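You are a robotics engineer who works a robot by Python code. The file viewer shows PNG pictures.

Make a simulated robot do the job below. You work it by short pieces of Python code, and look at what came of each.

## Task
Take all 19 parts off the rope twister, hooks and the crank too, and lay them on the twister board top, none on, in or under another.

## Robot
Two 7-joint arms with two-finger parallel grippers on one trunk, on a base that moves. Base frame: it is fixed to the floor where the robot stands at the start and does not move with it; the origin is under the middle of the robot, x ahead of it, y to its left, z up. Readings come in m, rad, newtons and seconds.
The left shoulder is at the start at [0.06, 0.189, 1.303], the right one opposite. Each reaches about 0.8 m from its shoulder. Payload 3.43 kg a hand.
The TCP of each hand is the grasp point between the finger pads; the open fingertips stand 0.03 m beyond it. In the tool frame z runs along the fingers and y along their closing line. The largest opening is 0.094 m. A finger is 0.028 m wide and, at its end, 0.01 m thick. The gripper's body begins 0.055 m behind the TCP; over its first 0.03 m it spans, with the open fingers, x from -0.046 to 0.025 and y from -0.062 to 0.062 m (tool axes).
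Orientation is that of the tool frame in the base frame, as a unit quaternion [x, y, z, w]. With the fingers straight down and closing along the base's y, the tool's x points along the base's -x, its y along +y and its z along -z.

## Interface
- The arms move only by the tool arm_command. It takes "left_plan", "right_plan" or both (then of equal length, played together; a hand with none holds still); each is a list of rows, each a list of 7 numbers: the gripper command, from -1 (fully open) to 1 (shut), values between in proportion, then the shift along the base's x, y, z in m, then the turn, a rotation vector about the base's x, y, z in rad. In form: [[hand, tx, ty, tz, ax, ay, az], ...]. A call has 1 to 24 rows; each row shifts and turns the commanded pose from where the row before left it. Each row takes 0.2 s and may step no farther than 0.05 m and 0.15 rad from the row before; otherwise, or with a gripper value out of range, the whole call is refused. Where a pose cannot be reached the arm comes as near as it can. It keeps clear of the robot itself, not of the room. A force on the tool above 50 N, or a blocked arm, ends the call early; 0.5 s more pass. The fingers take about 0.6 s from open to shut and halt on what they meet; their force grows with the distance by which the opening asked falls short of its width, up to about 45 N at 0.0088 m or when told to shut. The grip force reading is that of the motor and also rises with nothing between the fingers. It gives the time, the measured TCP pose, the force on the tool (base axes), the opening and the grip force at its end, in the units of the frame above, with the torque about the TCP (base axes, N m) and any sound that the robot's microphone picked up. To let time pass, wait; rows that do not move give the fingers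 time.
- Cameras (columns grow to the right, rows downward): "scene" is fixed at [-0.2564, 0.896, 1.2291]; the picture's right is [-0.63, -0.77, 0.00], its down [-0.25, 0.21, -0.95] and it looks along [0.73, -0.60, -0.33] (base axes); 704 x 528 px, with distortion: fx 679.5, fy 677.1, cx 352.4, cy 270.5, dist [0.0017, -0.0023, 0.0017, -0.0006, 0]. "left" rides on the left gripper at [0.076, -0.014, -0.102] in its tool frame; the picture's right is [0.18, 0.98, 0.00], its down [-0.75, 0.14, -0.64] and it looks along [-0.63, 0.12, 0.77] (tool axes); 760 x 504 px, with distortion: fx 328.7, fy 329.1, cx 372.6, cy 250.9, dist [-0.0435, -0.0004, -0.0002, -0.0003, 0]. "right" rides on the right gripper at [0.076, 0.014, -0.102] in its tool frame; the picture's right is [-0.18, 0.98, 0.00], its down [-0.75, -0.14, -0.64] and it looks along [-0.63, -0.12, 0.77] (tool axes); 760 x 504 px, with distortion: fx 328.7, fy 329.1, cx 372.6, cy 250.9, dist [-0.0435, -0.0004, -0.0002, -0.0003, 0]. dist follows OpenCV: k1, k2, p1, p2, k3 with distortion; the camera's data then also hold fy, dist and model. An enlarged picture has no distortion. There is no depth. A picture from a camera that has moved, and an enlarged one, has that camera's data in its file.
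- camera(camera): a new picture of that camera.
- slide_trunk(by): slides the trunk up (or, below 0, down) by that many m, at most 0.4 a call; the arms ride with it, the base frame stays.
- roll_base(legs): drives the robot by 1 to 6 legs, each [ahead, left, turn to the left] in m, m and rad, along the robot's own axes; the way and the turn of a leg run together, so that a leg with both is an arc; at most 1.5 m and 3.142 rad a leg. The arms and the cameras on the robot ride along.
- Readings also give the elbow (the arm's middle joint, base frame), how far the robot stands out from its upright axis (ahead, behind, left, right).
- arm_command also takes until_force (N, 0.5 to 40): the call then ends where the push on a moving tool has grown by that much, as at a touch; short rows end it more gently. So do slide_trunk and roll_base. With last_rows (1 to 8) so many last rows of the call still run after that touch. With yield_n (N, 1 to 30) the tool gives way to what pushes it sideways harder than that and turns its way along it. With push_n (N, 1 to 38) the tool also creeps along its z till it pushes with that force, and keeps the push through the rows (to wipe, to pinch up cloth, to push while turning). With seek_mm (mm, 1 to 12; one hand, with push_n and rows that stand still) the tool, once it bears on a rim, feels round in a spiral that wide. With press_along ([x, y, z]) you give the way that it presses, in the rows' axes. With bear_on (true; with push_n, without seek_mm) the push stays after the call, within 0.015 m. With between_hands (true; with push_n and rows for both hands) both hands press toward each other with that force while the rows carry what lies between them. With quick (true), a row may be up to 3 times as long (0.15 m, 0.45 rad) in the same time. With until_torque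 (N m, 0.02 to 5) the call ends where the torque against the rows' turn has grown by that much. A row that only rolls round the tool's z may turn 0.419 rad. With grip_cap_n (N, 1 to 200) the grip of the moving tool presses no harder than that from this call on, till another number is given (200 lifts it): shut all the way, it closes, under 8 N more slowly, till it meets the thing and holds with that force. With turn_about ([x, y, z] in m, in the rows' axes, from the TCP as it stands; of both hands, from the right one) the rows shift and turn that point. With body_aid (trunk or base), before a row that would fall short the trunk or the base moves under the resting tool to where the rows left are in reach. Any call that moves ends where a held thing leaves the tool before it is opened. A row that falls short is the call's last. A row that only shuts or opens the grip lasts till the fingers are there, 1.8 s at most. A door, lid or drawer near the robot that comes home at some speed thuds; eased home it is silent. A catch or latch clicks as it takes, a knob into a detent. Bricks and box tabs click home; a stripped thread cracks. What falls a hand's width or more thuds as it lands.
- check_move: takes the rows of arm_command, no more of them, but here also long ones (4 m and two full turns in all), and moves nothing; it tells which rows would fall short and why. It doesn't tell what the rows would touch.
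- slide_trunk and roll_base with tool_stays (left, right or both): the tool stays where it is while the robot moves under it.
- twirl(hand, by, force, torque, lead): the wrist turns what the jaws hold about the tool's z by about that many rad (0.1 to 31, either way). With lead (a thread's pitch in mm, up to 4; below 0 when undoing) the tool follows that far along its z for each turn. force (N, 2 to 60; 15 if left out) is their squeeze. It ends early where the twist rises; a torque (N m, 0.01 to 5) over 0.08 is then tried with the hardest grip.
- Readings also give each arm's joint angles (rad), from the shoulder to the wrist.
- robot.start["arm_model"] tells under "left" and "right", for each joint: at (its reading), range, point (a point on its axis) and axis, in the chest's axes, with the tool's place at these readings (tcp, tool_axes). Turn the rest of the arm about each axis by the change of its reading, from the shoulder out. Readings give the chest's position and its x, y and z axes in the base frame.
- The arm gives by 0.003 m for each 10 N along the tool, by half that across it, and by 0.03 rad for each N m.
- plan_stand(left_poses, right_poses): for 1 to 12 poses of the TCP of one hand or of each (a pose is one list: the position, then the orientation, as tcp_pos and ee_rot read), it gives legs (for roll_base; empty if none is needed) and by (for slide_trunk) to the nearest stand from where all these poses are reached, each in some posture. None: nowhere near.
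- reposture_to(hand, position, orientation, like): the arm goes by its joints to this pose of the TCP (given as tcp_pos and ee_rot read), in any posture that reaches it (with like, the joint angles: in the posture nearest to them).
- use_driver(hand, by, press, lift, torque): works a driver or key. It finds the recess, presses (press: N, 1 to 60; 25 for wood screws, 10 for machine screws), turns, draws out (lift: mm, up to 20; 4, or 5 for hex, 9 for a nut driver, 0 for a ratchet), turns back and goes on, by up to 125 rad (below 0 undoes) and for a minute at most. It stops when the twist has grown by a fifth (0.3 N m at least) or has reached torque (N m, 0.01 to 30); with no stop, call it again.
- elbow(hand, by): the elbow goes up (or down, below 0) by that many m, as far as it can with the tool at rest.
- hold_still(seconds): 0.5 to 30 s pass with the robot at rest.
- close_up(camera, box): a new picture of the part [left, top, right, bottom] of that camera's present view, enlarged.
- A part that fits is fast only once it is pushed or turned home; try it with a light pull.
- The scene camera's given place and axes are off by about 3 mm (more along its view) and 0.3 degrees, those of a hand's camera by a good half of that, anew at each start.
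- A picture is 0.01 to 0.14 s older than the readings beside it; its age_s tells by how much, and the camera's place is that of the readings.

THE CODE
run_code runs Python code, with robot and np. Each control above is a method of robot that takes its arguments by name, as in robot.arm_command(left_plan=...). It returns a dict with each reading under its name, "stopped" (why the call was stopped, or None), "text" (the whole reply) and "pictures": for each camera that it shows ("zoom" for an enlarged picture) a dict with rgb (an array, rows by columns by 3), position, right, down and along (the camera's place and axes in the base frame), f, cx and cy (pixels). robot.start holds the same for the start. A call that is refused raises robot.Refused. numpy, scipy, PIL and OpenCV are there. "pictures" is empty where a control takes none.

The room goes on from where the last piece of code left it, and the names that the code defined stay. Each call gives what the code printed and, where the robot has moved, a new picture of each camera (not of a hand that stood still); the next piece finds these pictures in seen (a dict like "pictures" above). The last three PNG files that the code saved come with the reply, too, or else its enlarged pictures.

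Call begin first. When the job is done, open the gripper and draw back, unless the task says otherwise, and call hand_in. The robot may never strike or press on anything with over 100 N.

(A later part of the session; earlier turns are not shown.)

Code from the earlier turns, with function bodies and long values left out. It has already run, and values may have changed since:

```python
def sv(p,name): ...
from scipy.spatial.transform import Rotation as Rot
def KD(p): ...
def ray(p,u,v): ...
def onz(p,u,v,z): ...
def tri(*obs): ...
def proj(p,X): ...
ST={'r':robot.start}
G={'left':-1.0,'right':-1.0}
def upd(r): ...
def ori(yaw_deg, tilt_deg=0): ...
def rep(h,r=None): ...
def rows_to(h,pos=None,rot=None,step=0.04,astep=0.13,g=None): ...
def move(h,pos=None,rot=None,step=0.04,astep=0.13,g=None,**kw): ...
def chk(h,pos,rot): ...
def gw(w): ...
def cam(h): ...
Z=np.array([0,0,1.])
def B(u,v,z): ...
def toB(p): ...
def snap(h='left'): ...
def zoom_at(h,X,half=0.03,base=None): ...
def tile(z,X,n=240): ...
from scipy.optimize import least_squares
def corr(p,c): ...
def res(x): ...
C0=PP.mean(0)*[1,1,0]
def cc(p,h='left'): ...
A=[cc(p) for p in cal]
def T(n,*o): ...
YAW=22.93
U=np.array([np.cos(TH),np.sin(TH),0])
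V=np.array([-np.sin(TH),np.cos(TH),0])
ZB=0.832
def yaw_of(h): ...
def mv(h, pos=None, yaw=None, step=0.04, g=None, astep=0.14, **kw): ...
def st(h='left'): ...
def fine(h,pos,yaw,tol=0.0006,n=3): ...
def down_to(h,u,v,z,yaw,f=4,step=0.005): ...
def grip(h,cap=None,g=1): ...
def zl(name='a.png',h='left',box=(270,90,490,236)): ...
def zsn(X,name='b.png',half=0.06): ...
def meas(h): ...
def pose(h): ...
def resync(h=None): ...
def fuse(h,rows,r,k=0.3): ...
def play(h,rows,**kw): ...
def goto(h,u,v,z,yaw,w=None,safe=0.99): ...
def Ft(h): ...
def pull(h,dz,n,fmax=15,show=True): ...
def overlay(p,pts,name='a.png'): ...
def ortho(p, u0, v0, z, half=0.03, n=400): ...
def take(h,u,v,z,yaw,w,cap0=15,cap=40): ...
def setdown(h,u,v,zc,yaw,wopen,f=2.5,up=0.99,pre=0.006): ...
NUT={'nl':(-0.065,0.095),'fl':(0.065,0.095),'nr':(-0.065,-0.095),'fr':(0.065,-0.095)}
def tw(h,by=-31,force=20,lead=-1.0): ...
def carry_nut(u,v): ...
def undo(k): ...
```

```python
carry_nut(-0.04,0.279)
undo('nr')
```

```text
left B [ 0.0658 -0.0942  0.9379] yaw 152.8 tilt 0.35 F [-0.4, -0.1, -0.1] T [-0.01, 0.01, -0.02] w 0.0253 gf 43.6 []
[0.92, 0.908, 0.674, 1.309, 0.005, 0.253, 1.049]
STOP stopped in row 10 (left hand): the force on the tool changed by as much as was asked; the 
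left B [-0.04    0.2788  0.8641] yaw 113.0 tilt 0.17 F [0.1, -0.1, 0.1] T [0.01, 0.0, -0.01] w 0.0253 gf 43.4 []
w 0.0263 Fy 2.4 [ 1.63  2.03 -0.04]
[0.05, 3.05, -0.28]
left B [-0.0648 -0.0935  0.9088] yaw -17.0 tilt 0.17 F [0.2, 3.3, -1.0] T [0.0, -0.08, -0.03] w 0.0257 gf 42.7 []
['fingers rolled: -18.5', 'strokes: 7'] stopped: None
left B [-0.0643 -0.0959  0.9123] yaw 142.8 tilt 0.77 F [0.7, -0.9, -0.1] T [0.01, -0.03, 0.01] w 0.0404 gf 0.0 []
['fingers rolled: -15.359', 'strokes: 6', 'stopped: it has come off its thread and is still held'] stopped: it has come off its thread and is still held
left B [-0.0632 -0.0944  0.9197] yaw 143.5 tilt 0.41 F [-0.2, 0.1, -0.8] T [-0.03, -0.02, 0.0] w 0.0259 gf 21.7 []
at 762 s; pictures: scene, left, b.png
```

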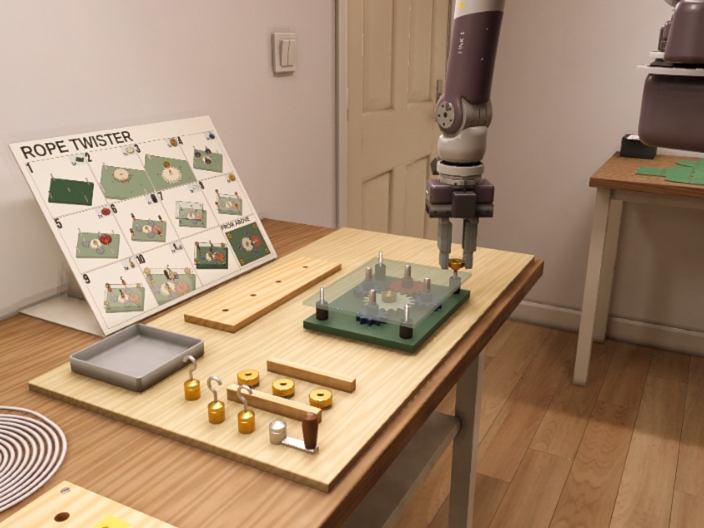

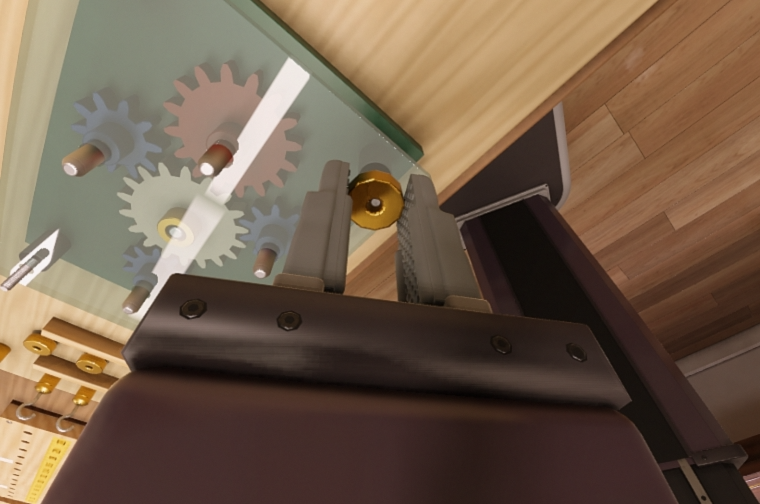

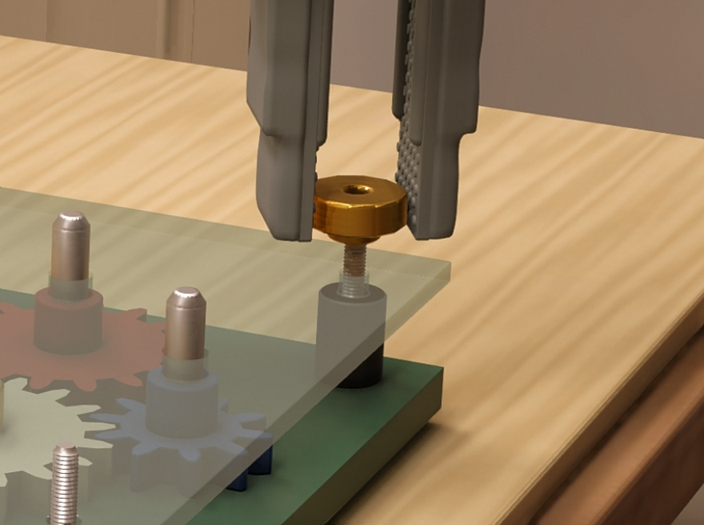

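```python
carry_nut(-0.088,0.279)
goto('left',-0.055,0.055,0.92,YAW,w=0.0)
r=play('left',[[1,0,0,-0.001,0,0,0]]*22,until_force=2.5); st()
play('left',[[1,0,0,0.02,0,0,0]]*3)
goto('left',-0.09,-0.2,1.08,YAW,w=0.094); p=cc(snap())
overlay(p,[B(u,v,ZB) for u in np.arange(-0.125,0.13,0.025) for v in (-0.115,-0.25,-0.35,-0.4)])
```

```text
left B [-0.0634 -0.0945  0.9413] yaw 143.6 tilt 0.40 F [0.2, -0.8, -0.9] T [-0.02, -0.02, -0.01] w 0.0252 gf 43.7 []
[0.988, 0.892, 0.611, 1.553, 0.009, 0.08, 0.976]
STOP stopped in row 8 (left hand): the force on the tool changed by as much as was asked; the c
left B [-0.0871  0.2799  0.8655] yaw 113.0 tilt 0.08 F [0.2, -0.3, -0.4] T [0.01, -0.03, 0.01] w 0.0252 gf 44.1 []
STOP stopped in row 15 (left hand): the force on the tool changed by as much as was asked; the 
left B [-0.0553  0.0557  0.908 ] yaw 22.9 tilt 0.04 F [0.0, 0.3, 0.0] T [-0.02, -0.01, 0.01] w 0.0 gf 31.9 []
resync left [-0.0009 -0.0029 -0.0029] [0.0035 0.0028 0.0005]
at 790 s; pictures: scene, left, a.png
```

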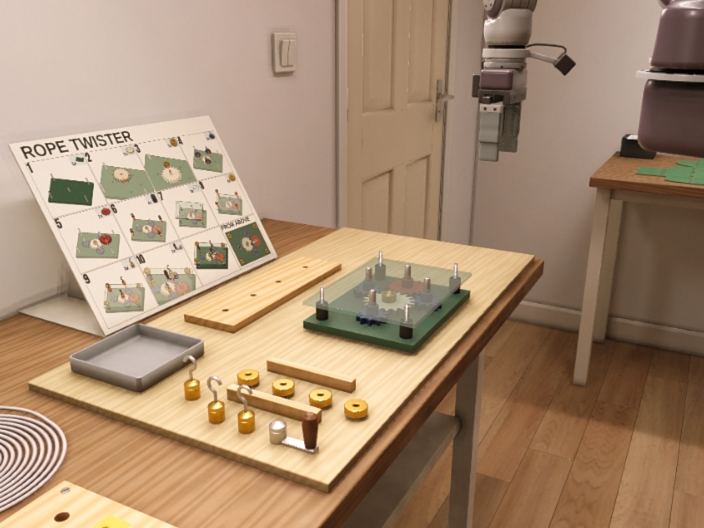

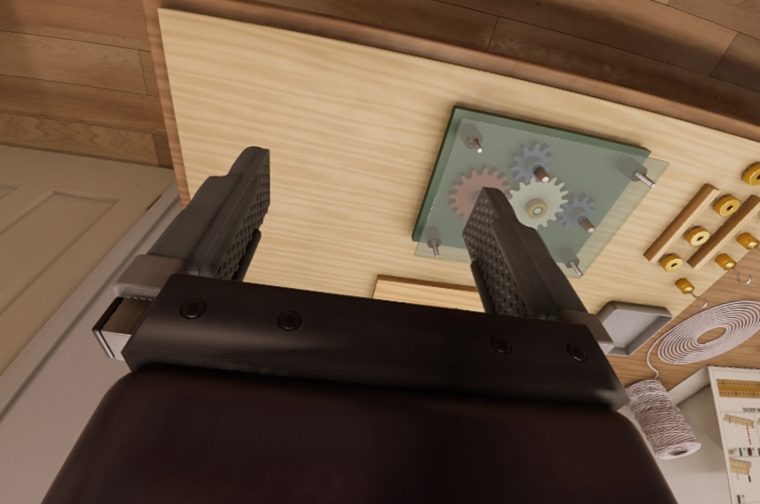

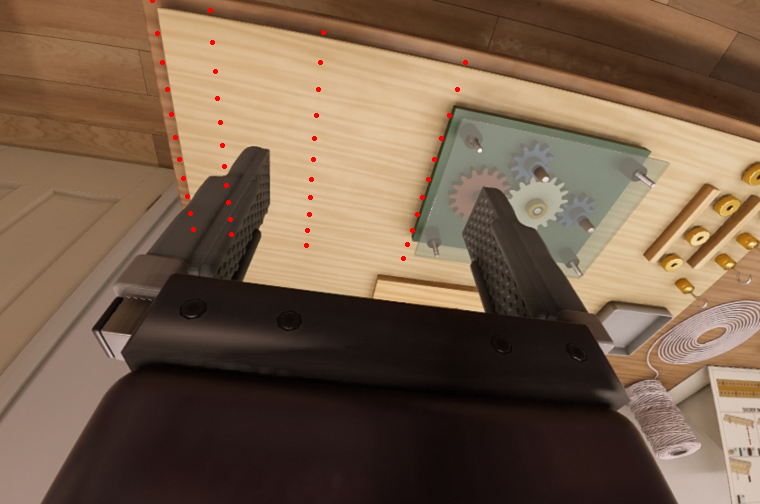

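```python
print('table edge',toB(onz(p,330,24,0.82)),toB(onz(p,600,82,0.82)),'board edge',toB(onz(p,330,38,ZB)),toB(onz(p,600,96,ZB)))
goto('left',-0.03,0.30,1.12,YAW,w=0.094)
resync('right')
HA=Rot.from_matrix(np.array([V,Z,U]).T); HB=Rot.from_matrix(np.array([-V,-Z,U]).T)
for n,H in (('A',HA),('B',HB)):
    print(n); 
    rows=rows_to('right',B(-0.17,-0.2,1.0),H,step=0.1,astep=0.3)
    way=[B(-0.17,-0.2,1.0),B(-0.17,0.01,0.95),B(-0.17,0.01,0.875),B(-0.085,0.01,0.875),B(-0.085,0.01,0.93),B(-0.085,-0.25,0.93),B(-0.167,-0.25,0.93),B(-0.167,-0.25,0.835),B(-0.21,-0.25,0.835)]
    print(len(rows))
    for a_,b_ in zip(way[:-1],way[1:]): rows.append([-1,*(b_-a_),0,0,0])
    print(robot.check_move(right_plan=[[float(x) for x in r] for r in rows])['text'])
```

```text
table edge [-0.1311 -0.246   0.82  ] [-0.1349  0.0314  0.82  ] board edge [-0.1214 -0.2438  0.832 ] [-0.124   0.0311  0.832 ]
resync left [0.0017 0.0046 0.0016] [-0.0051 -0.0051  0.0005]
A
7
right hand would fall short: row 5, 6, 7, 8, 9, 10, 11, 12, 13, 14, 15 (row 5: joint 2, 3, 6 at its end (1 is at the shoulder); short by 0.038 m and 0.262 rad; the last pose is in reach with the trunk moved by -0.15 m; with body_aid the robot looks for a place from which the rows are in reach)
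B
8
right hand would fall short: row 2, 3, 4, 5, 6, 7, 8, 9, 10, 11, 12, 13, 14, 15, 16 (row 2: the arm would meet the robot's body; short by 0.012 m and 0.105 rad; the last pose is in reach with the trunk moved by -0.1 m; with body_aid the robot looks for a place from which the rows are in reach)
at 794 s; pictures: scene, left
```

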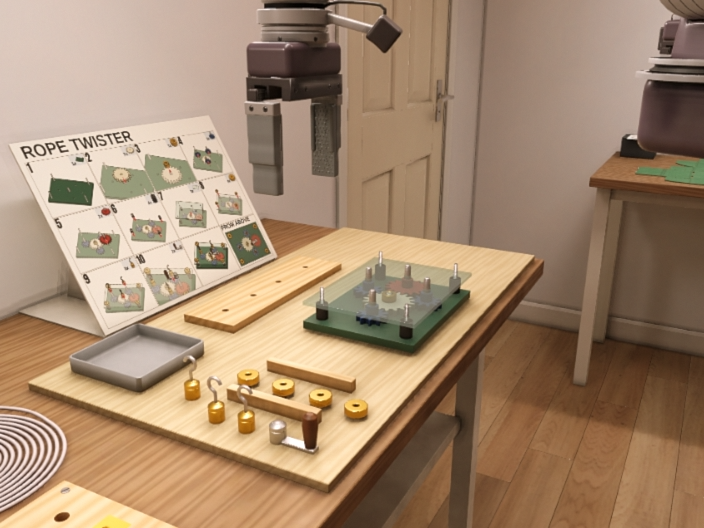

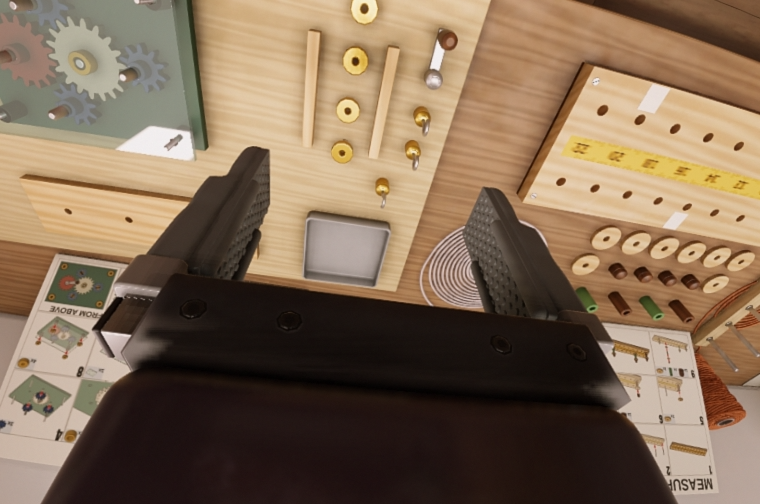

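```python
AM=robot.start['arm_model']
def fk(h,q,full=False):
    m=AM[h]; R=np.eye(3); t=np.zeros(3); pts=[]
    for i in range(7):
        p=np.array(m['point'][i]); a=np.array(m['axis'][i]); a=a/np.linalg.norm(a)
        pts.append(R@p+t)
        Ri=Rot.from_rotvec(a*(q[i]-m['at'][i])).as_matrix()
        t=t+R@(p-Ri@p); R=R@Ri
    out=(R@np.array(m['tcp'])+t, R@np.array(m['tool_axes']).T)
    return (*out,np.array(pts)) if full else out
def ik(h,pos,Rm,q0):
    rg=np.array(AM[h]['range']); mid=rg.mean(1); hw=(rg[:,1]-rg[:,0])/2
    def f(q):
        p,R=fk(h,q); return np.r_[(p-pos)*1000,Rot.from_matrix(R@Rm.T).as_rotvec()*200,((q-mid)/hw)**4*1.0]
    s=least_squares(f,np.clip(q0,rg[:,0]+1e-3,rg[:,1]-1e-3),bounds=(rg[:,0],rg[:,1]),max_nfev=60)
    return s.x,np.linalg.norm(s.fun[:6]),np.min(np.minimum(s.x-rg[:,0],rg[:,1]-s.x))
way=[B(-0.15,0.01,0.875),B(-0.085,0.01,0.875),B(-0.085,0.01,0.925),B(-0.085,-0.25,0.925),B(-0.167,-0.25,0.835),B(-0.21,-0.25,0.835)]
for n,H in (('A',HA),('B',HB)):
    print(n,robot.plan_stand(right_poses=[[*map(float,w),*map(float,H.as_quat())] for w in way])['text'])
for bx,dz in [(0,0),(0,-0.15),(0,-0.25),(-0.1,-0.15),(-0.2,-0.15),(-0.2,-0.3),(-0.15,0)]:
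    print('back',bx,'dz',dz)
    q=np.array([-0.5,0.5,0.5,2.0,0,-1.4,1.5*1])
    for w in way:
        q,e,mg=ik('right',w-U*bx-[0,0,1.305+dz],HA.as_matrix(),q); print('  ',np.round(q,2),round(e,1),round(mg,2))
```

```text
A legs: [[-0.075, 0.075, 0.0], [0.0, 0.0, 0.262]]
by: -0.1
B legs: [[-0.075, 0.075, 0.0], [0.0, 0.0, 0.262]]
by: -0.1
back 0 dz 0
   [-1.42  1.78  0.57  0.66  1.02 -1.5   1.45] 0.0 0.51
   [-1.26  1.92  0.29  0.69  0.88 -1.41  1.38] 0.0 0.6
   [-1.26  1.57  0.66  0.69  0.87 -1.43  1.4 ] 0.0 0.58
   [-0.44  1.3   1.25  0.65  0.04 -1.63  1.57] 0.0 0.38
   [-0.46  1.8   1.09  0.43  0.07 -1.74  1.58] 0.0 0.27
   [-0.49  1.81  1.2   0.38  0.09 -1.82  1.59] 0.0 0.19
back 0 dz -0.15
   [-1.42  0.95  1.14  0.93  1.02 -1.5   1.47] 0.0 0.5
   [-1.26  1.02  1.08  0.79  0.88 -1.41  1.38] 0.0 0.58
   [-1.26  0.82  1.09  0.97  0.88 -1.4   1.37] 0.0 0.56
   [-0.44  0.62  1.3   1.34  0.04 -1.69  1.58] 0.0 0.32
   [-0.47  0.98  1.44  1.07  0.07 -1.92  1.59] 0.0 0.09
   [-0.49  0.97  1.57  1.04  0.1  -2.01  1.61] 0.0 0.0
back 0 dz -0.25
   [-1.42  0.57  1.11  1.29  1.02 -1.48  1.43] 0.0 0.52
   [-1.26  0.64  1.08  1.14  0.88 -1.39  1.35] 0.0 0.58
   [-1.26  0.5   1.01  1.3   0.89 -1.36  1.32] 0.0 0.64
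   [-0.44  0.26  1.17  1.73  0.04 -1.59  1.57] 0.0 0.42
   [-0.47  0.51  1.45  1.53  0.07 -1.92  1.59] 0.0 0.09
   [-0.49  0.44  1.62  1.53  0.1  -2.01  1.61] 0.0 0.0
back -0.1 dz -0.15
   [-1.19  1.16  0.78  0.96  0.8  -1.4   1.4 ] 0.0 0.61
   [-1.08  1.3   0.64  0.79  0.73 -1.25  1.3 ] 0.0 0.75
   [-1.08  1.05  0.83  0.81  0.73 -1.22  1.27] 0.0 0.77
   [-0.43  0.78  1.11  1.07  0.03 -1.39  1.56] 0.0 0.54
   [-0.44  1.03  1.26  0.91  0.04 -1.63  1.57] 0.0 0.38
   [-0.45  0.99  1.34  0.99  0.05 -1.76  1.58] 0.0 0.25
back -0.2 dz -0.15
   [-1.03  1.45  0.38  0.83  0.69 -1.19  1.28] 0.0 0.8
   [-0.96  1.78  0.03  0.58  0.7  -0.96  1.11] 0.0 0.48
   [-0.96  1.51  0.18  0.77  0.68 -1.    1.16] 0.0 0.64
   [-0.42  1.19  0.49  1.09  0.02 -1.2   1.56] 0.0 0.81
   [-0.43  1.21  0.99  0.72  0.03 -1.35  1.56] 0.0 0.66
   [-0.43  1.1   1.15  0.78  0.03 -1.46  1.57] 0.0 0.51
back -0.2 dz -0.3
   [-1.03  0.89  0.59  1.11  0.71 -1.13  1.22] 0.0 0.88
   [-0.96  1.12  0.36  0.93  0.7  -0.97  1.13] 0.0 0.81
   [-0.96  0.97  0.42  0.96  0.73 -0.92  1.08] 0.0 0.87
   [-0.42  0.71  0.56  1.34  0.03 -1.04  1.56] 0.0 0.97
   [-0.43  0.61  1.05  1.22  0.03 -1.3   1.56] 0.0 0.61
   [-0.43  0.52  1.12  1.36  0.03 -1.43  1.57] 0.0 0.54
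back -0.15 dz 0
   [-1.1   2.37 -0.21  0.34  0.81 -1.08  1.12] 4.0 0.24
   [-0.99  2.3  -0.22  0.34  0.72 -0.9   1.13] 33.2 0.24
   [-1.01  2.25 -0.21  0.34  0.77 -0.94  1.07] 7.4 0.24
   [-0.43  1.69  0.43  0.76  0.03 -1.3   1.56] 0.0 0.71
   [-0.43  2.02  0.35  0.63  0.03 -1.43  1.57] 0.0 0.58
   [-0.44  1.9   0.63  0.58  0.04 -1.53  1.57] 0.0 0.47
at 794 s; pictures: scene
```

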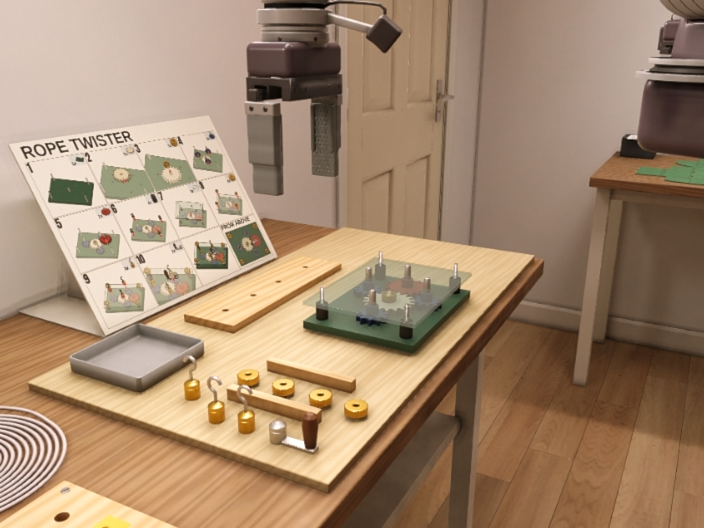

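```python
print(onz(A[4],5,325,0),onz(A[4],90,345,0),onz(A[1],640,345,0),onz(A[1],755,300,0),onz(A[2],650,365,0))
mv('left',[0.30,0.38,1.17],YAW)
mv('left',[0.30,0.38,1.17],165); mv('left',[0.30,0.38,1.17],170)
p=snap(); sv(p,'a.png')
overlay(cc(p),[[x,y,0] for x in np.arange(-0.9,0.01,0.15) for y in np.arange(-0.45,0.61,0.15)],'a.png')
```

```text
[-2.1846  1.1142  0.    ] [-2.0415  0.6269  0.    ] [-2.0144  0.7647  0.    ] [-2.2136  0.1235  0.    ] [-1.2275 -1.9918  0.    ]
at 801 s; pictures: scene, left, a.png
```

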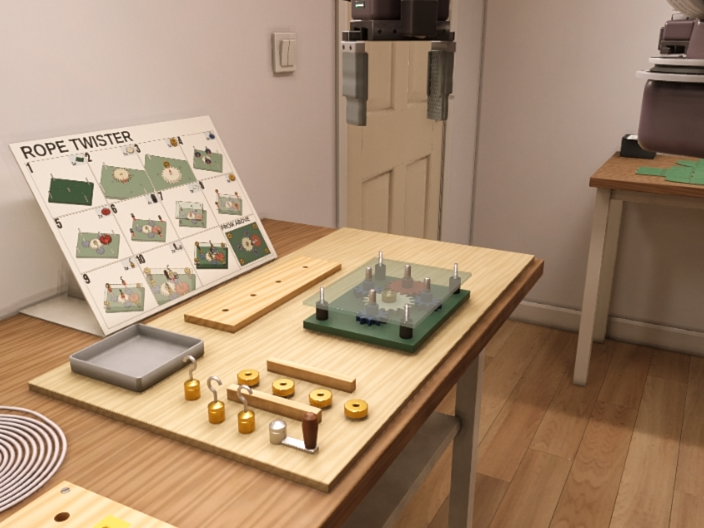

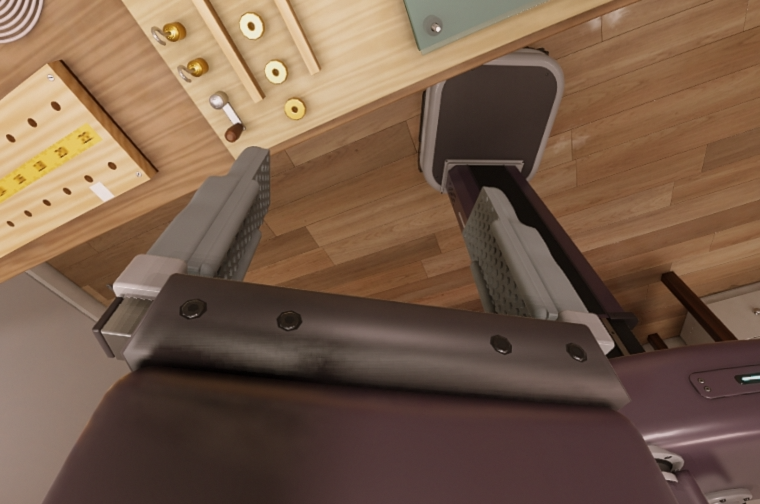

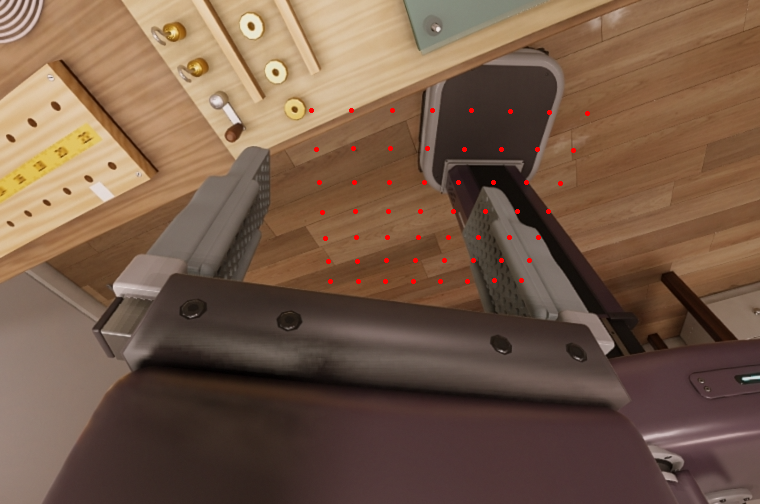

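```python
mv('left',[0.30,0.38,1.20],0)
r=upd(robot.roll_base(legs=[[-0.20,0.045,0],[0,0,0.40]])); resync(); print(r['robot x, y, heading'],r['stopped'])
r=upd(robot.slide_trunk(by=-0.15)); resync(); print(r['chest position'],r['stopped']); st('left'); st('right')
def chkpath(h,first,H,way):
    rows=rows_to(h,first,H,step=0.1,astep=0.3); print(len(rows)); w=[first]+way
    for a_,b_ in zip(w[:-1],w[1:]): rows.append([-1,*(b_-a_),0,0,0])
    print(robot.check_move(**{h+'_plan':[[float(x) for x in r] for r in rows]})['text'])
for H in (HA,HB): chkpath('right',B(-0.2,-0.1,0.96),H,[B(-0.2,0.01,0.875)]+way)
```

```text
[-0.1982, 0.043, 0.403] None
[-0.198, 0.0478, 1.1528] None
left B [-0.3676  0.4391  1.051 ] yaw 23.1 tilt 0.26 F [0.4, 0.5, 0.2] T [-0.05, 0.02, -0.04] w 0.094 gf 0.2 []
right B [-0.3885 -0.1617  1.0012] yaw 22.8 tilt 0.23 F [-0.3, 0.7, -0.4] T [0.01, -0.01, 0.0] w 0.0938 gf 0.0 []
7
right hand would fall short: row 5, 6, 7, 8, 9, 10, 11, 12, 13, 14 (row 5: joint 2, 6 at its end (1 is at the shoulder); short by 0.013 m and 0.157 rad; another posture of the arm reaches the last pose; with body_aid the robot looks for a place from which the rows are in reach)
7
right hand would fall short: row 5, 6, 7, 8, 9, 10, 11, 12, 13, 14 (row 5: joint 2, 6 at its end (1 is at the shoulder); short by 0.012 m and 0.14 rad; another posture of the arm reaches the last pose; with body_aid the robot looks for a place from which the rows are in reach)
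at 811 s; pictures: scene, right, left
```

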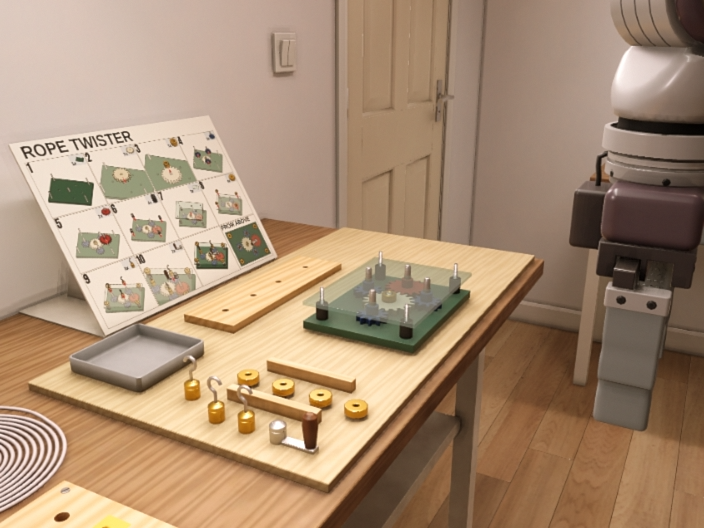

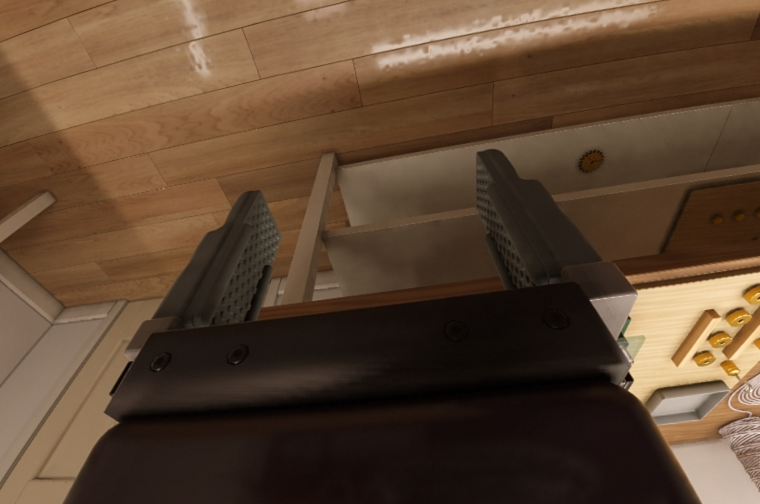

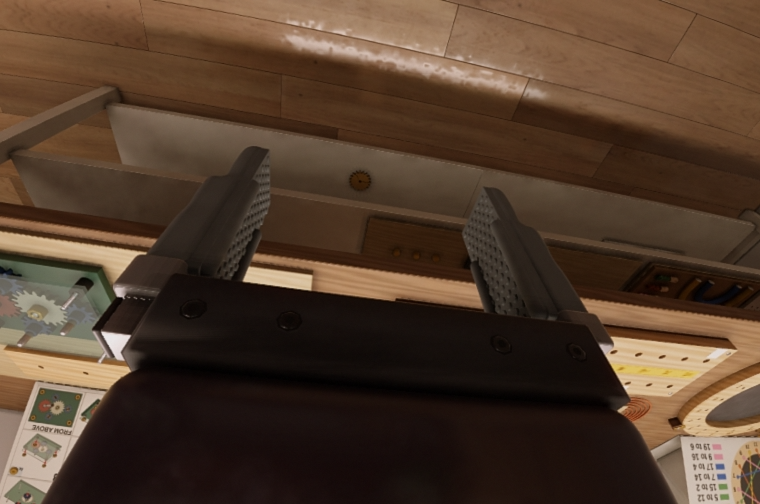

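```python
from scipy.spatial.transform import Slerp
def wrist_rows(h,pos,H,n=16):
    p,R=pose(h); w0=p-R.apply([0,0,0.205]); w1=pos-H.apply([0,0,0.205]); sl=Slerp([0,1],Rot.concatenate([R,H])); rows=[]; pp,Rp=p,R
    for i in range(1,n+1):
        s=i/n; Rn=sl(s); pn=w0+(w1-w0)*s+Rn.apply([0,0,0.205])
        rows.append([G[h],*(pn-pp),*(Rn*Rp.inv()).as_rotvec()]); pp,Rp=pn,Rn
    return rows
for H in (HA,HB):
    rows=wrist_rows('right',B(-0.21,-0.14,0.875),H,15)
    print(np.abs(np.linalg.norm(np.array(rows)[:,1:4],axis=1)).max(),np.linalg.norm(np.array(rows)[:,4:],axis=1).max())
    w=[B(-0.21,-0.14,0.875),B(-0.2,0.01,0.875)]+way
    for a_,b_ in zip(w[:-1],w[1:]): rows.append([-1,*(b_-a_),0,0,0])
    print(robot.check_move(right_plan=[[float(x) for x in r] for r in rows])['text'])
```

```text
0.03101725085867408 0.13938752443744562
right hand would fall short: row 10, 11, 12, 13, 14, 15, 16, 17, 18, 19, 20, 21, 22 (row 10: joint 3, 6 at its end (1 is at the shoulder); short by 0.008 m and 0.105 rad; another posture of the arm reaches the last pose; with body_aid the robot looks for a place from which the rows are in reach)
0.0295648860607671 0.1398040976000816
right hand would fall short: row 10, 11, 12, 13, 14, 15, 16, 17, 18, 19, 20, 21, 22 (row 10: joint 3, 5, 6 at its end (1 is at the shoulder); short by 0.009 m and 0.105 rad; another posture of the arm reaches the last pose; with body_aid the robot looks for a place from which the rows are in reach)
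at 811 s; pictures: scene
```

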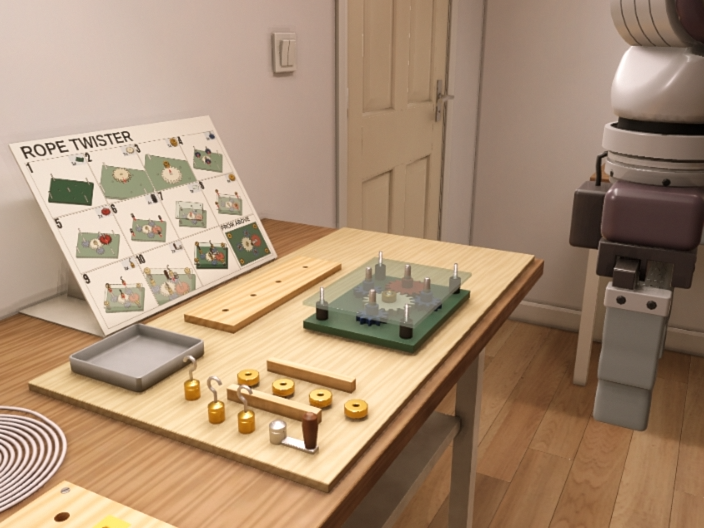

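```python
def chest():
    r=ST['r']; return np.array(r['chest position']),np.array(r['chest axes']).T
def ikw(h,pos,H,q0):
    c,Rc=chest(); return ik(h,Rc.T@(pos-c),Rc.T@H.as_matrix(),np.array(q0,float))
c,Rc=chest(); p_,R_=fk('right',ST['r']['right_joint angles']); print(c+Rc@p_,ST['r']['right_tcp_pos'],ST['r']['right_joint angles'])
q=[0,0.8,1.0,1.0,0,-1.4,1.57]
for w in [B(-0.24,-0.14,0.88),B(-0.2,0.01,0.875)]+way:
    q,e,mg=ikw('right',w,HA,q); print(np.round(q,2),round(e,1),round(mg,2))
q,e,mg=ikw('right',B(-0.24,-0.14,0.88),HA,[0,0.8,1.0,1.0,0,-1.4,1.57])
q0=np.array(ST['r']['right_joint angles'])
print([np.round(toB(c+Rc@(lambda o:o[0]+o[1][:,2]*0.03)(fk('right',q0+(q-q0)*s))),3) for s in np.linspace(0,1,9)])
```

```text
[ 0.144  -0.0495  1.0018] [0.1441, -0.0475, 1.0012] [0.152, -0.19, 0.654, 2.229, 0.007, 0.449, -0.157]
[ 0.06  0.76  1.43  1.28 -0.06 -1.9   1.55] 0.0 0.11
[-0.61  0.85  1.26  1.13  0.61 -1.65  1.63] 0.0 0.36
[-0.51  0.89  1.19  1.02  0.51 -1.54  1.55] 0.0 0.46
[-0.42  1.    1.09  0.83  0.43 -1.37  1.48] 0.0 0.57
[-0.42  0.8   1.1   1.02  0.43 -1.37  1.48] 0.0 0.56
[ 0.36  0.79  1.1   1.07 -0.37 -1.39  1.64] 0.0 0.56
[ 0.47  1.03  1.23  0.91 -0.47 -1.59  1.56] 0.0 0.41
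[ 0.56  1.01  1.28  1.   -0.56 -1.69  1.49] 0.0 0.31
[array([-0.389, -0.163,  0.972]), array([-0.323, -0.171,  0.941]), array([-0.266, -0.174,  0.913]), array([-0.219, -0.174,  0.891]), array([-0.186, -0.171,  0.875]), array([-0.167, -0.164,  0.866]), array([-0.165, -0.157,  0.864]), array([-0.179, -0.148,  0.868]), array([-0.21, -0.14,  0.88])]
at 811 s; pictures: none, as the robot has not moved
```

```python
mv('right',B(-0.42,-0.14,0.78),YAW,g=gw(0.018)); st('right')
c,Rc=chest(); q0=np.array(ST['r']['right_joint angles']); print(q0)
q,e,mg=ikw('right',B(-0.23,-0.14,0.88),HA,[0,0.8,1.0,1.0,0,-1.4,1.57])
path=[np.round(toB(c+Rc@(lambda o:o[0]+o[1][:,2]*0.03)(fk('right',q0+(q-q0)*s))),3) for s in np.linspace(0,1,9)]; print(path)
if max(x[0] for x in path)<-0.18:
    r=upd(robot.reposture_to(hand='right',position=[float(x) for x in B(-0.23,-0.14,0.88)],orientation=[float(x) for x in HA.as_quat()],like=[float(x) for x in q])); resync()
    print(r['stopped'],r['right_joint angles'],toB(pose('right')[0]))
    chkpath('right',B(-0.2,0.01,0.875),HA,way)
```

```text
resync right [ 0.0227 -0.0061  0.1256] [-0.002  -0.0004  0.0024]
["right hand out of reach, approached as far as the arm can: row 3 (row 3: the arm would meet the robot's body; short by 0.015 m and 0.0 rad)"]
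right B [-0.4015 -0.1545  0.9056] yaw 23.1 tilt 0.11 F [-0.1, 0.3, -0.2] T [-0.01, -0.02, 0.01] w 0.0177 gf 0.0 ["right hand out of reach, approached as far as the arm can: row 3 (row 3: the arm would meet the robot's body; short by 0.015 m and 0.0 rad)"]
[ 0.115  0.059  0.883  2.15  -0.049  0.049 -0.066]
[array([-0.402, -0.156,  0.876]), array([-0.346, -0.158,  0.853]), array([-0.295, -0.158,  0.837]), array([-0.252, -0.156,  0.829]), array([-0.219, -0.154,  0.828]), array([-0.196, -0.151,  0.833]), array([-0.185, -0.148,  0.844]), array([-0.186, -0.144,  0.86 ]), array([-0.2 , -0.14,  0.88])]
None [0.063, 0.745, 1.457, 1.23, -0.066, -1.861, 1.552] [-0.2295 -0.1397  0.8809]
2
every row is in reach
at 814 s; pictures: scene, right
```

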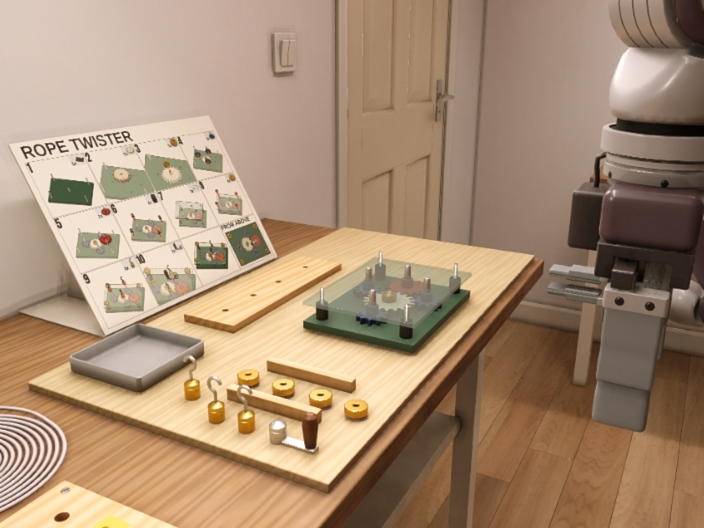

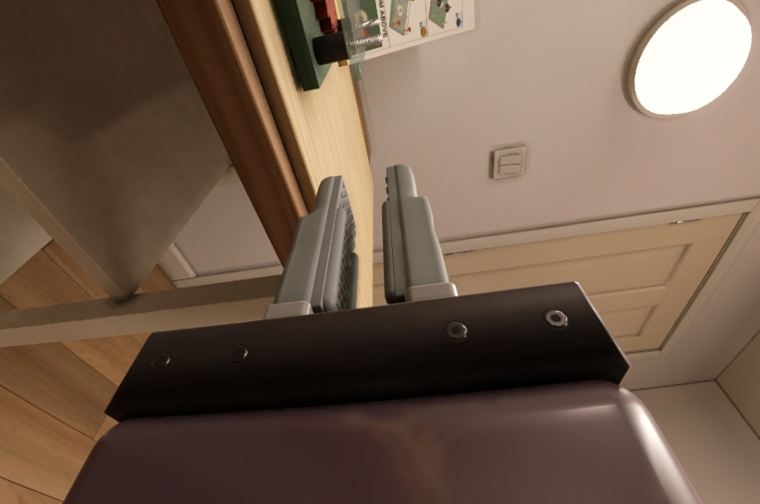

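```python
move('right',B(-0.19,0.010,0.8755),HA,step=0.03,g=gw(0.015))
move('right',B(-0.125,0.010,0.8755),HA,step=0.015,until_force=4)
move('right',B(-0.125,0.010,0.8755),HA)
def sth(h='right',H=None):
    r=ST['r'];p,R=pose(h); H=H or HA
    w=(R*H.inv()).as_rotvec()
    print(h,'B',toB(p),'rot(u,v,z)',np.round([w@U,w@V,w[2]],4),'F',np.round(toB(np.array(r.get(h+'_mean force',r[h+'_ft_force']))+C0),1),'T',np.round(toB(np.array(r[h+'_wrist_torque'])+C0),2),'w',r[h+'_grip_width'],'gf',r[h+'_grasp_force'])
sth()
zl('a.png','right',(270,60,490,236)); zsn(B(-0.09,0.01,0.87),half=0.05)
```

```text
right B [-0.1249  0.01    0.8754] rot(u,v,z) [-0.0009  0.0014  0.0007] F [-0.3 -0.3 -0.1] T [-0.02 -0.   -0.03] w 0.0148 gf 0.0
at 819 s; pictures: scene, right, a.png, b.png
```

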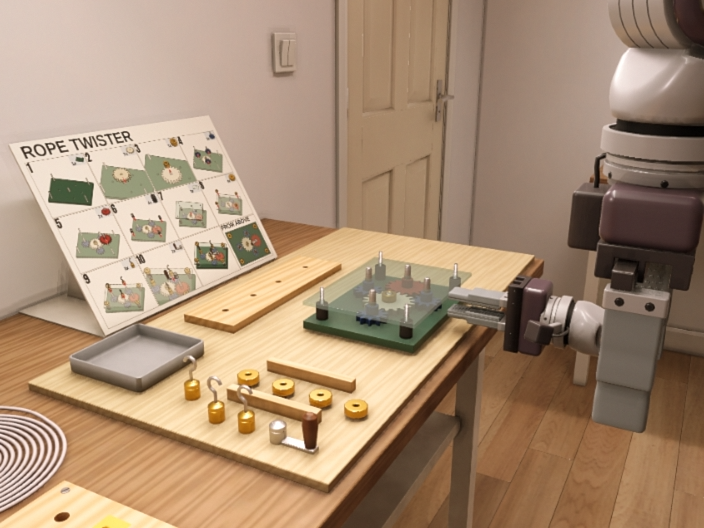

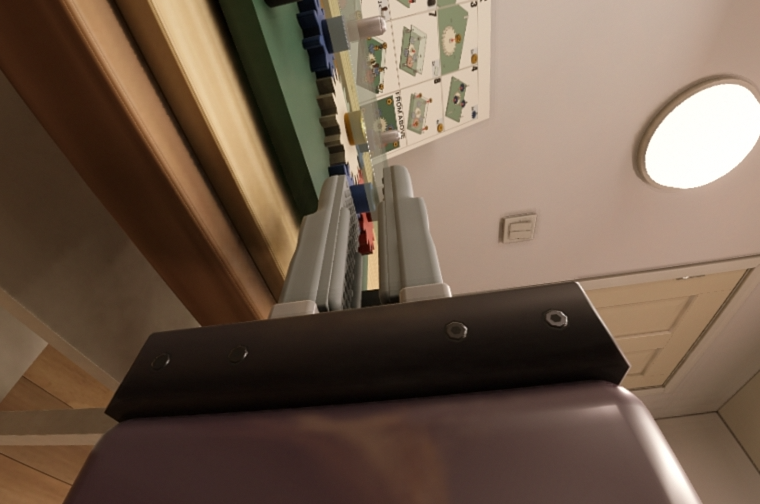

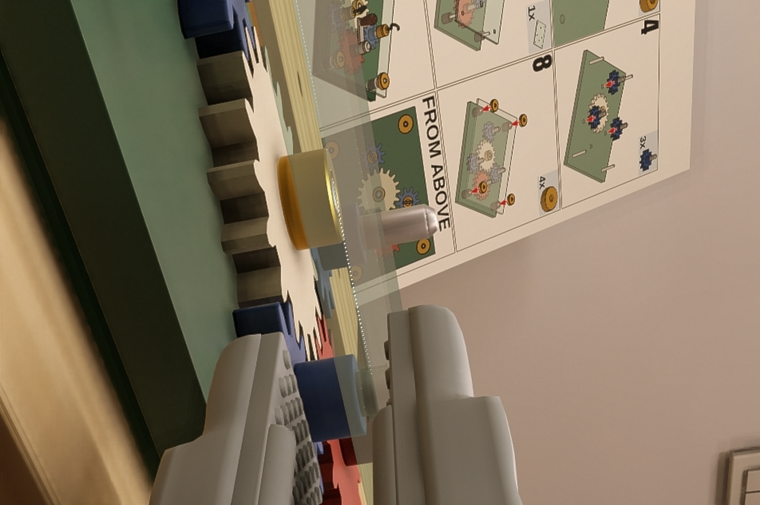

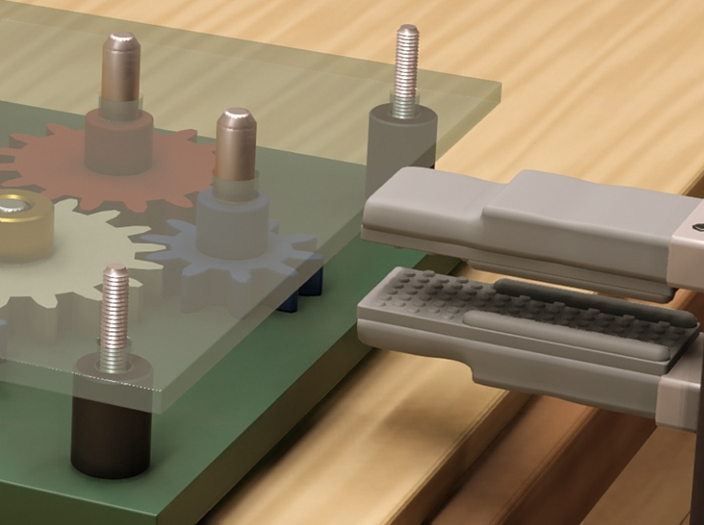

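```python
z=zl('a.png','right',(270,60,490,236))
def onu(p,x,y,u):
    o,d=ray(p,x,y); return toB(o+d*((u-(o-C0)@U)/(d@U)))
print(onu(z,321,130,-0.085),onu(z,357,310,-0.085),onu(z,302,130,-0.085))
r=move('right',B(-0.091,0.010,0.8755),HA,step=0.003,until_force=3); sth()
if not r['stopped']:
    r=grip('right',cap=8); sth()
zl('a.png','right',(270,60,490,236)); zsn(B(-0.07,0.01,0.87),half=0.05)
```

```text
[-0.085   0.0473  0.8764] [-0.085   0.0183  0.8765] [-0.085   0.0478  0.8737]
right B [-0.0911  0.0106  0.8755] rot(u,v,z) [ 0.0006 -0.0016  0.0011] F [0.  0.9 0.2] T [0.02 0.04 0.02] w 0.0148 gf 0.1
right B [-0.0912  0.0109  0.8756] rot(u,v,z) [ 0.0008 -0.0009  0.0018] F [ 0.6 -0.1  0.1] T [-0.05 -0.07 -0.04] w 0.006 gf 10.1
at 824 s; pictures: scene, right, a.png, b.png
```

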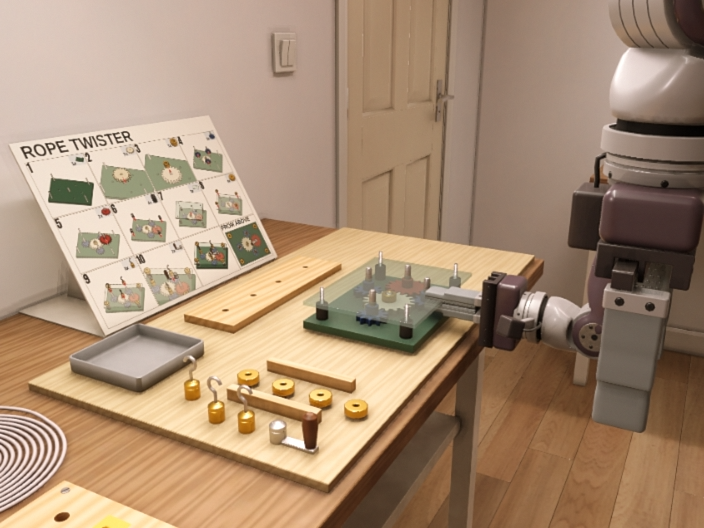

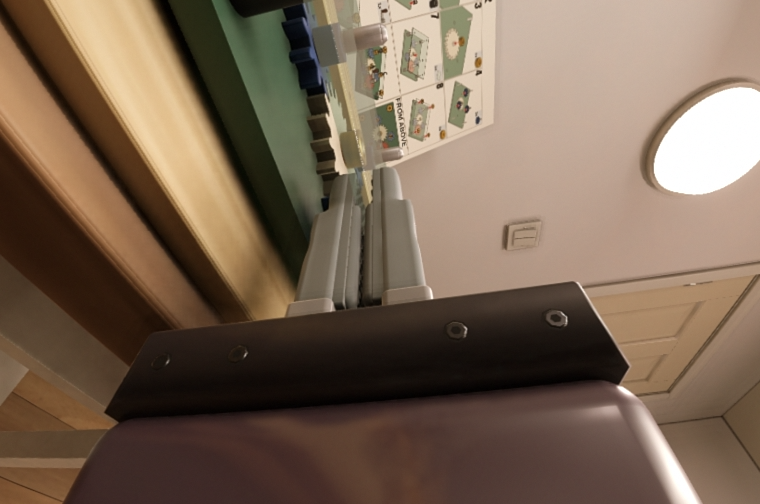

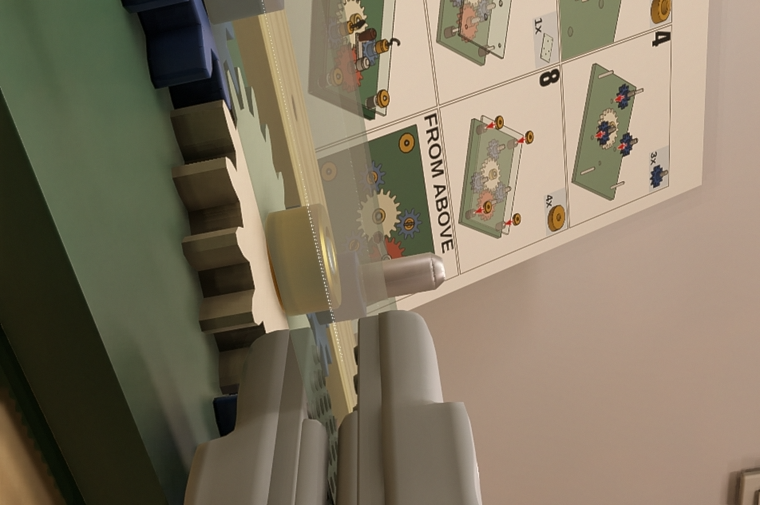

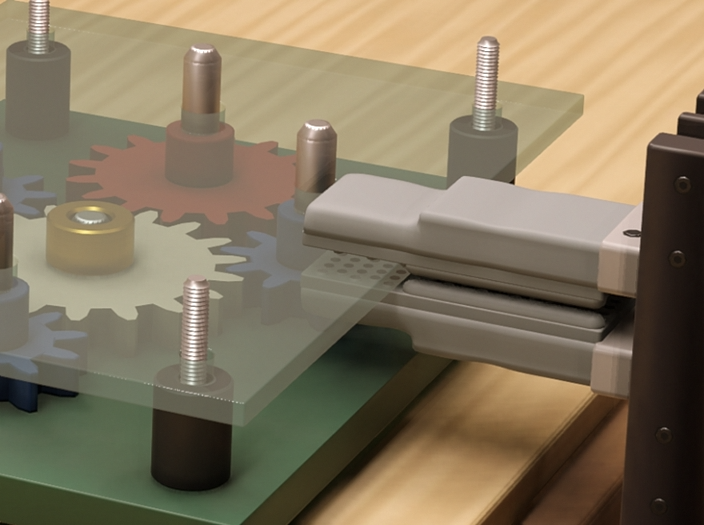

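```python
r=grip('right',cap=200); sth()
for i in range(5):
    r=play('right',[[1,0,0,0.0015,0,0,0]]+[[1,0,0,0,0,0,0]]*3); sth()
    if np.linalg.norm(r['right_mean force'])>10: break
zl('a.png','right',(250,0,490,200)); zsn(B(0,0.0,0.87),half=0.1)
```

```text
right B [-0.0913  0.0113  0.8755] rot(u,v,z) [ 0.0006 -0.0016  0.0024] F [-0.1 -1.   1.3] T [-0.11  0.12 -0.01] w 0.0054 gf 44.8
right B [-0.0914  0.0115  0.8767] rot(u,v,z) [ 0.0005 -0.0011  0.0024] F [ 1.1  0.4 -2.4] T [-0.01  0.21  0.18] w 0.0054 gf 45.1
right B [-0.0915  0.0108  0.8778] rot(u,v,z) [ 0.0014 -0.0001  0.0028] F [ 1.5  0.1 -3. ] T [ 0.02  0.23 -0.01] w 0.0054 gf 44.7
right B [-0.0911  0.0106  0.8789] rot(u,v,z) [0.002  0.0007 0.003 ] F [ 0.3 -0.  -2.9] T [ 0.08  0.25 -0.01] w 0.0054 gf 44.8
right B [-0.0911  0.0106  0.8798] rot(u,v,z) [0.0025 0.0012 0.0032] F [-0.1  0.3 -2.4] T [0.03 0.24 0.02] w 0.0054 gf 44.8
right B [-0.0907  0.0105  0.8815] rot(u,v,z) [0.0028 0.0015 0.0033] F [ 0.2  0.2 -3.1] T [0.02 0.27 0.  ] w 0.0054 gf 45.2
at 829 s; pictures: scene, right, a.png, b.png
```

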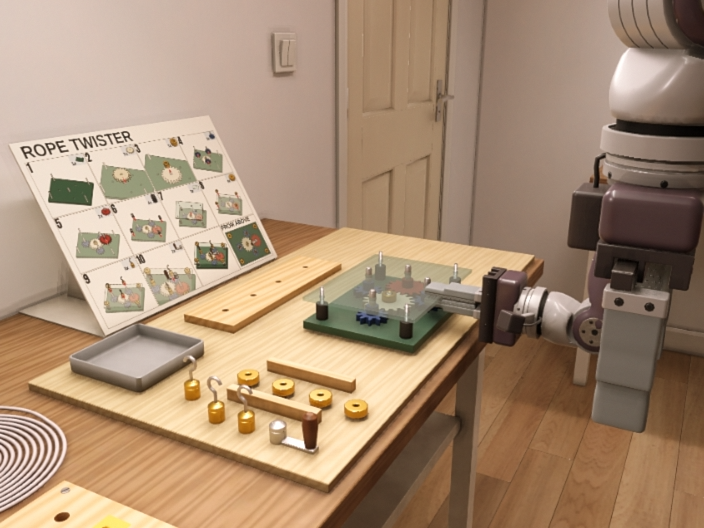

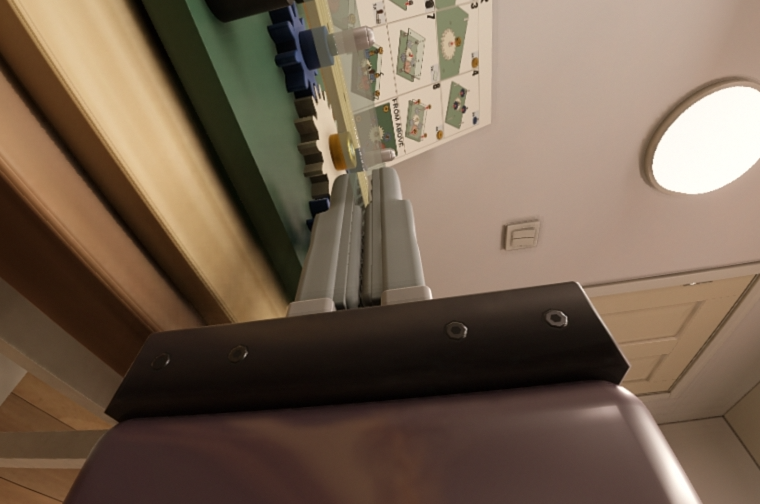

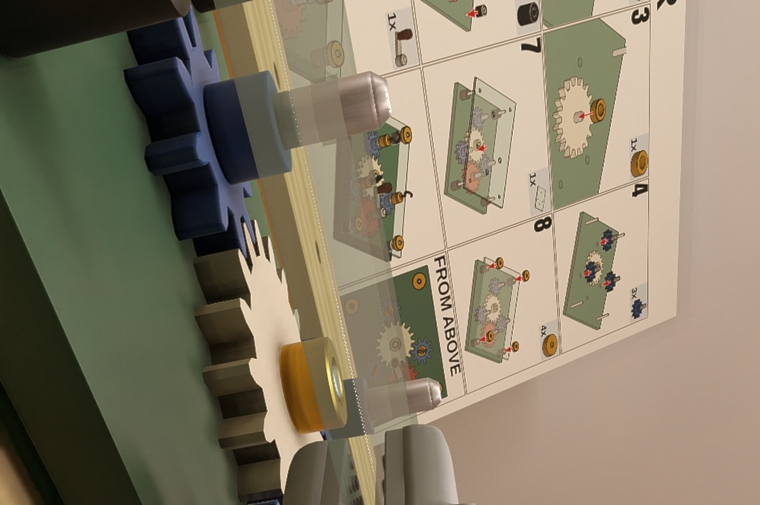

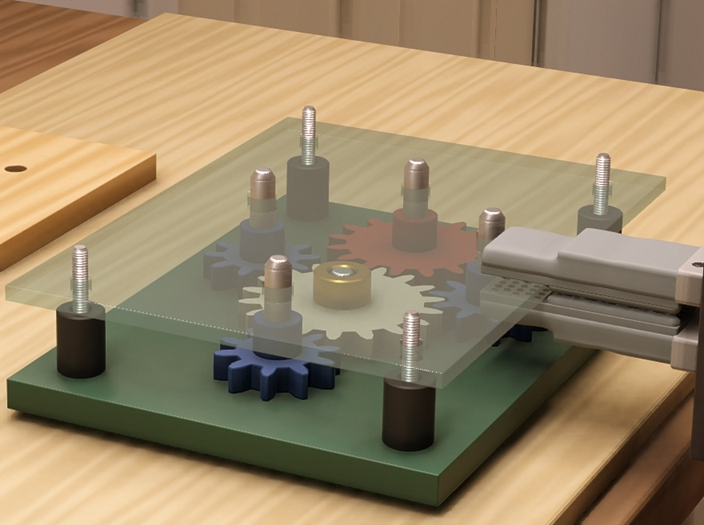

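```python
for i in range(6):
    r=play('right',[[1,0,0,0.002,0,0,0]]*2+[[1,0,0,0,0,0,0]]*2); sth()
    if np.linalg.norm(r['right_mean force'])>8: break
else:
    r=play('right',[[1,0,0,0.004,0,0,0]]*4,until_force=4); sth()
zsn(B(0,0.0,0.88),half=0.1)
```

```text
right B [-0.0909  0.0108  0.8853] rot(u,v,z) [0.003  0.0018 0.0034] F [ 1.5  0.  -2.9] T [-0.02  0.33 -0.29] w 0.0054 gf 45.4
right B [-0.091   0.0106  0.8894] rot(u,v,z) [0.0032 0.0019 0.0035] F [ 0.6  0.2 -2.9] T [ 0.02  0.21 -0.01] w 0.0054 gf 45.1
right B [-0.0912  0.0105  0.8936] rot(u,v,z) [0.0033 0.0021 0.0035] F [ 1.2 -0.3 -2.7] T [ 0.03  0.19 -0.31] w 0.0054 gf 45.0
right B [-0.0911  0.0106  0.8981] rot(u,v,z) [0.0034 0.0021 0.0035] F [-0.   0.2 -2.4] T [ 0.05  0.24 -0.02] w 0.0054 gf 45.2
right B [-0.0909  0.0104  0.9023] rot(u,v,z) [0.0034 0.0022 0.0036] F [-0.  -0.1 -2.6] T [0.04 0.22 0.  ] w 0.0054 gf 44.9
right B [-0.0914  0.0103  0.906 ] rot(u,v,z) [0.0035 0.0022 0.0036] F [-0.4 -0.3 -3.2] T [ 0.04  0.27 -0.01] w 0.0054 gf 45.4
right B [-0.0912  0.0101  0.9221] rot(u,v,z) [0.0035 0.0023 0.0036] F [ 0.3 -0.5 -2.8] T [0.05 0.25 0.03] w 0.0054 gf 44.3
at 836 s; pictures: scene, right, b.png
```

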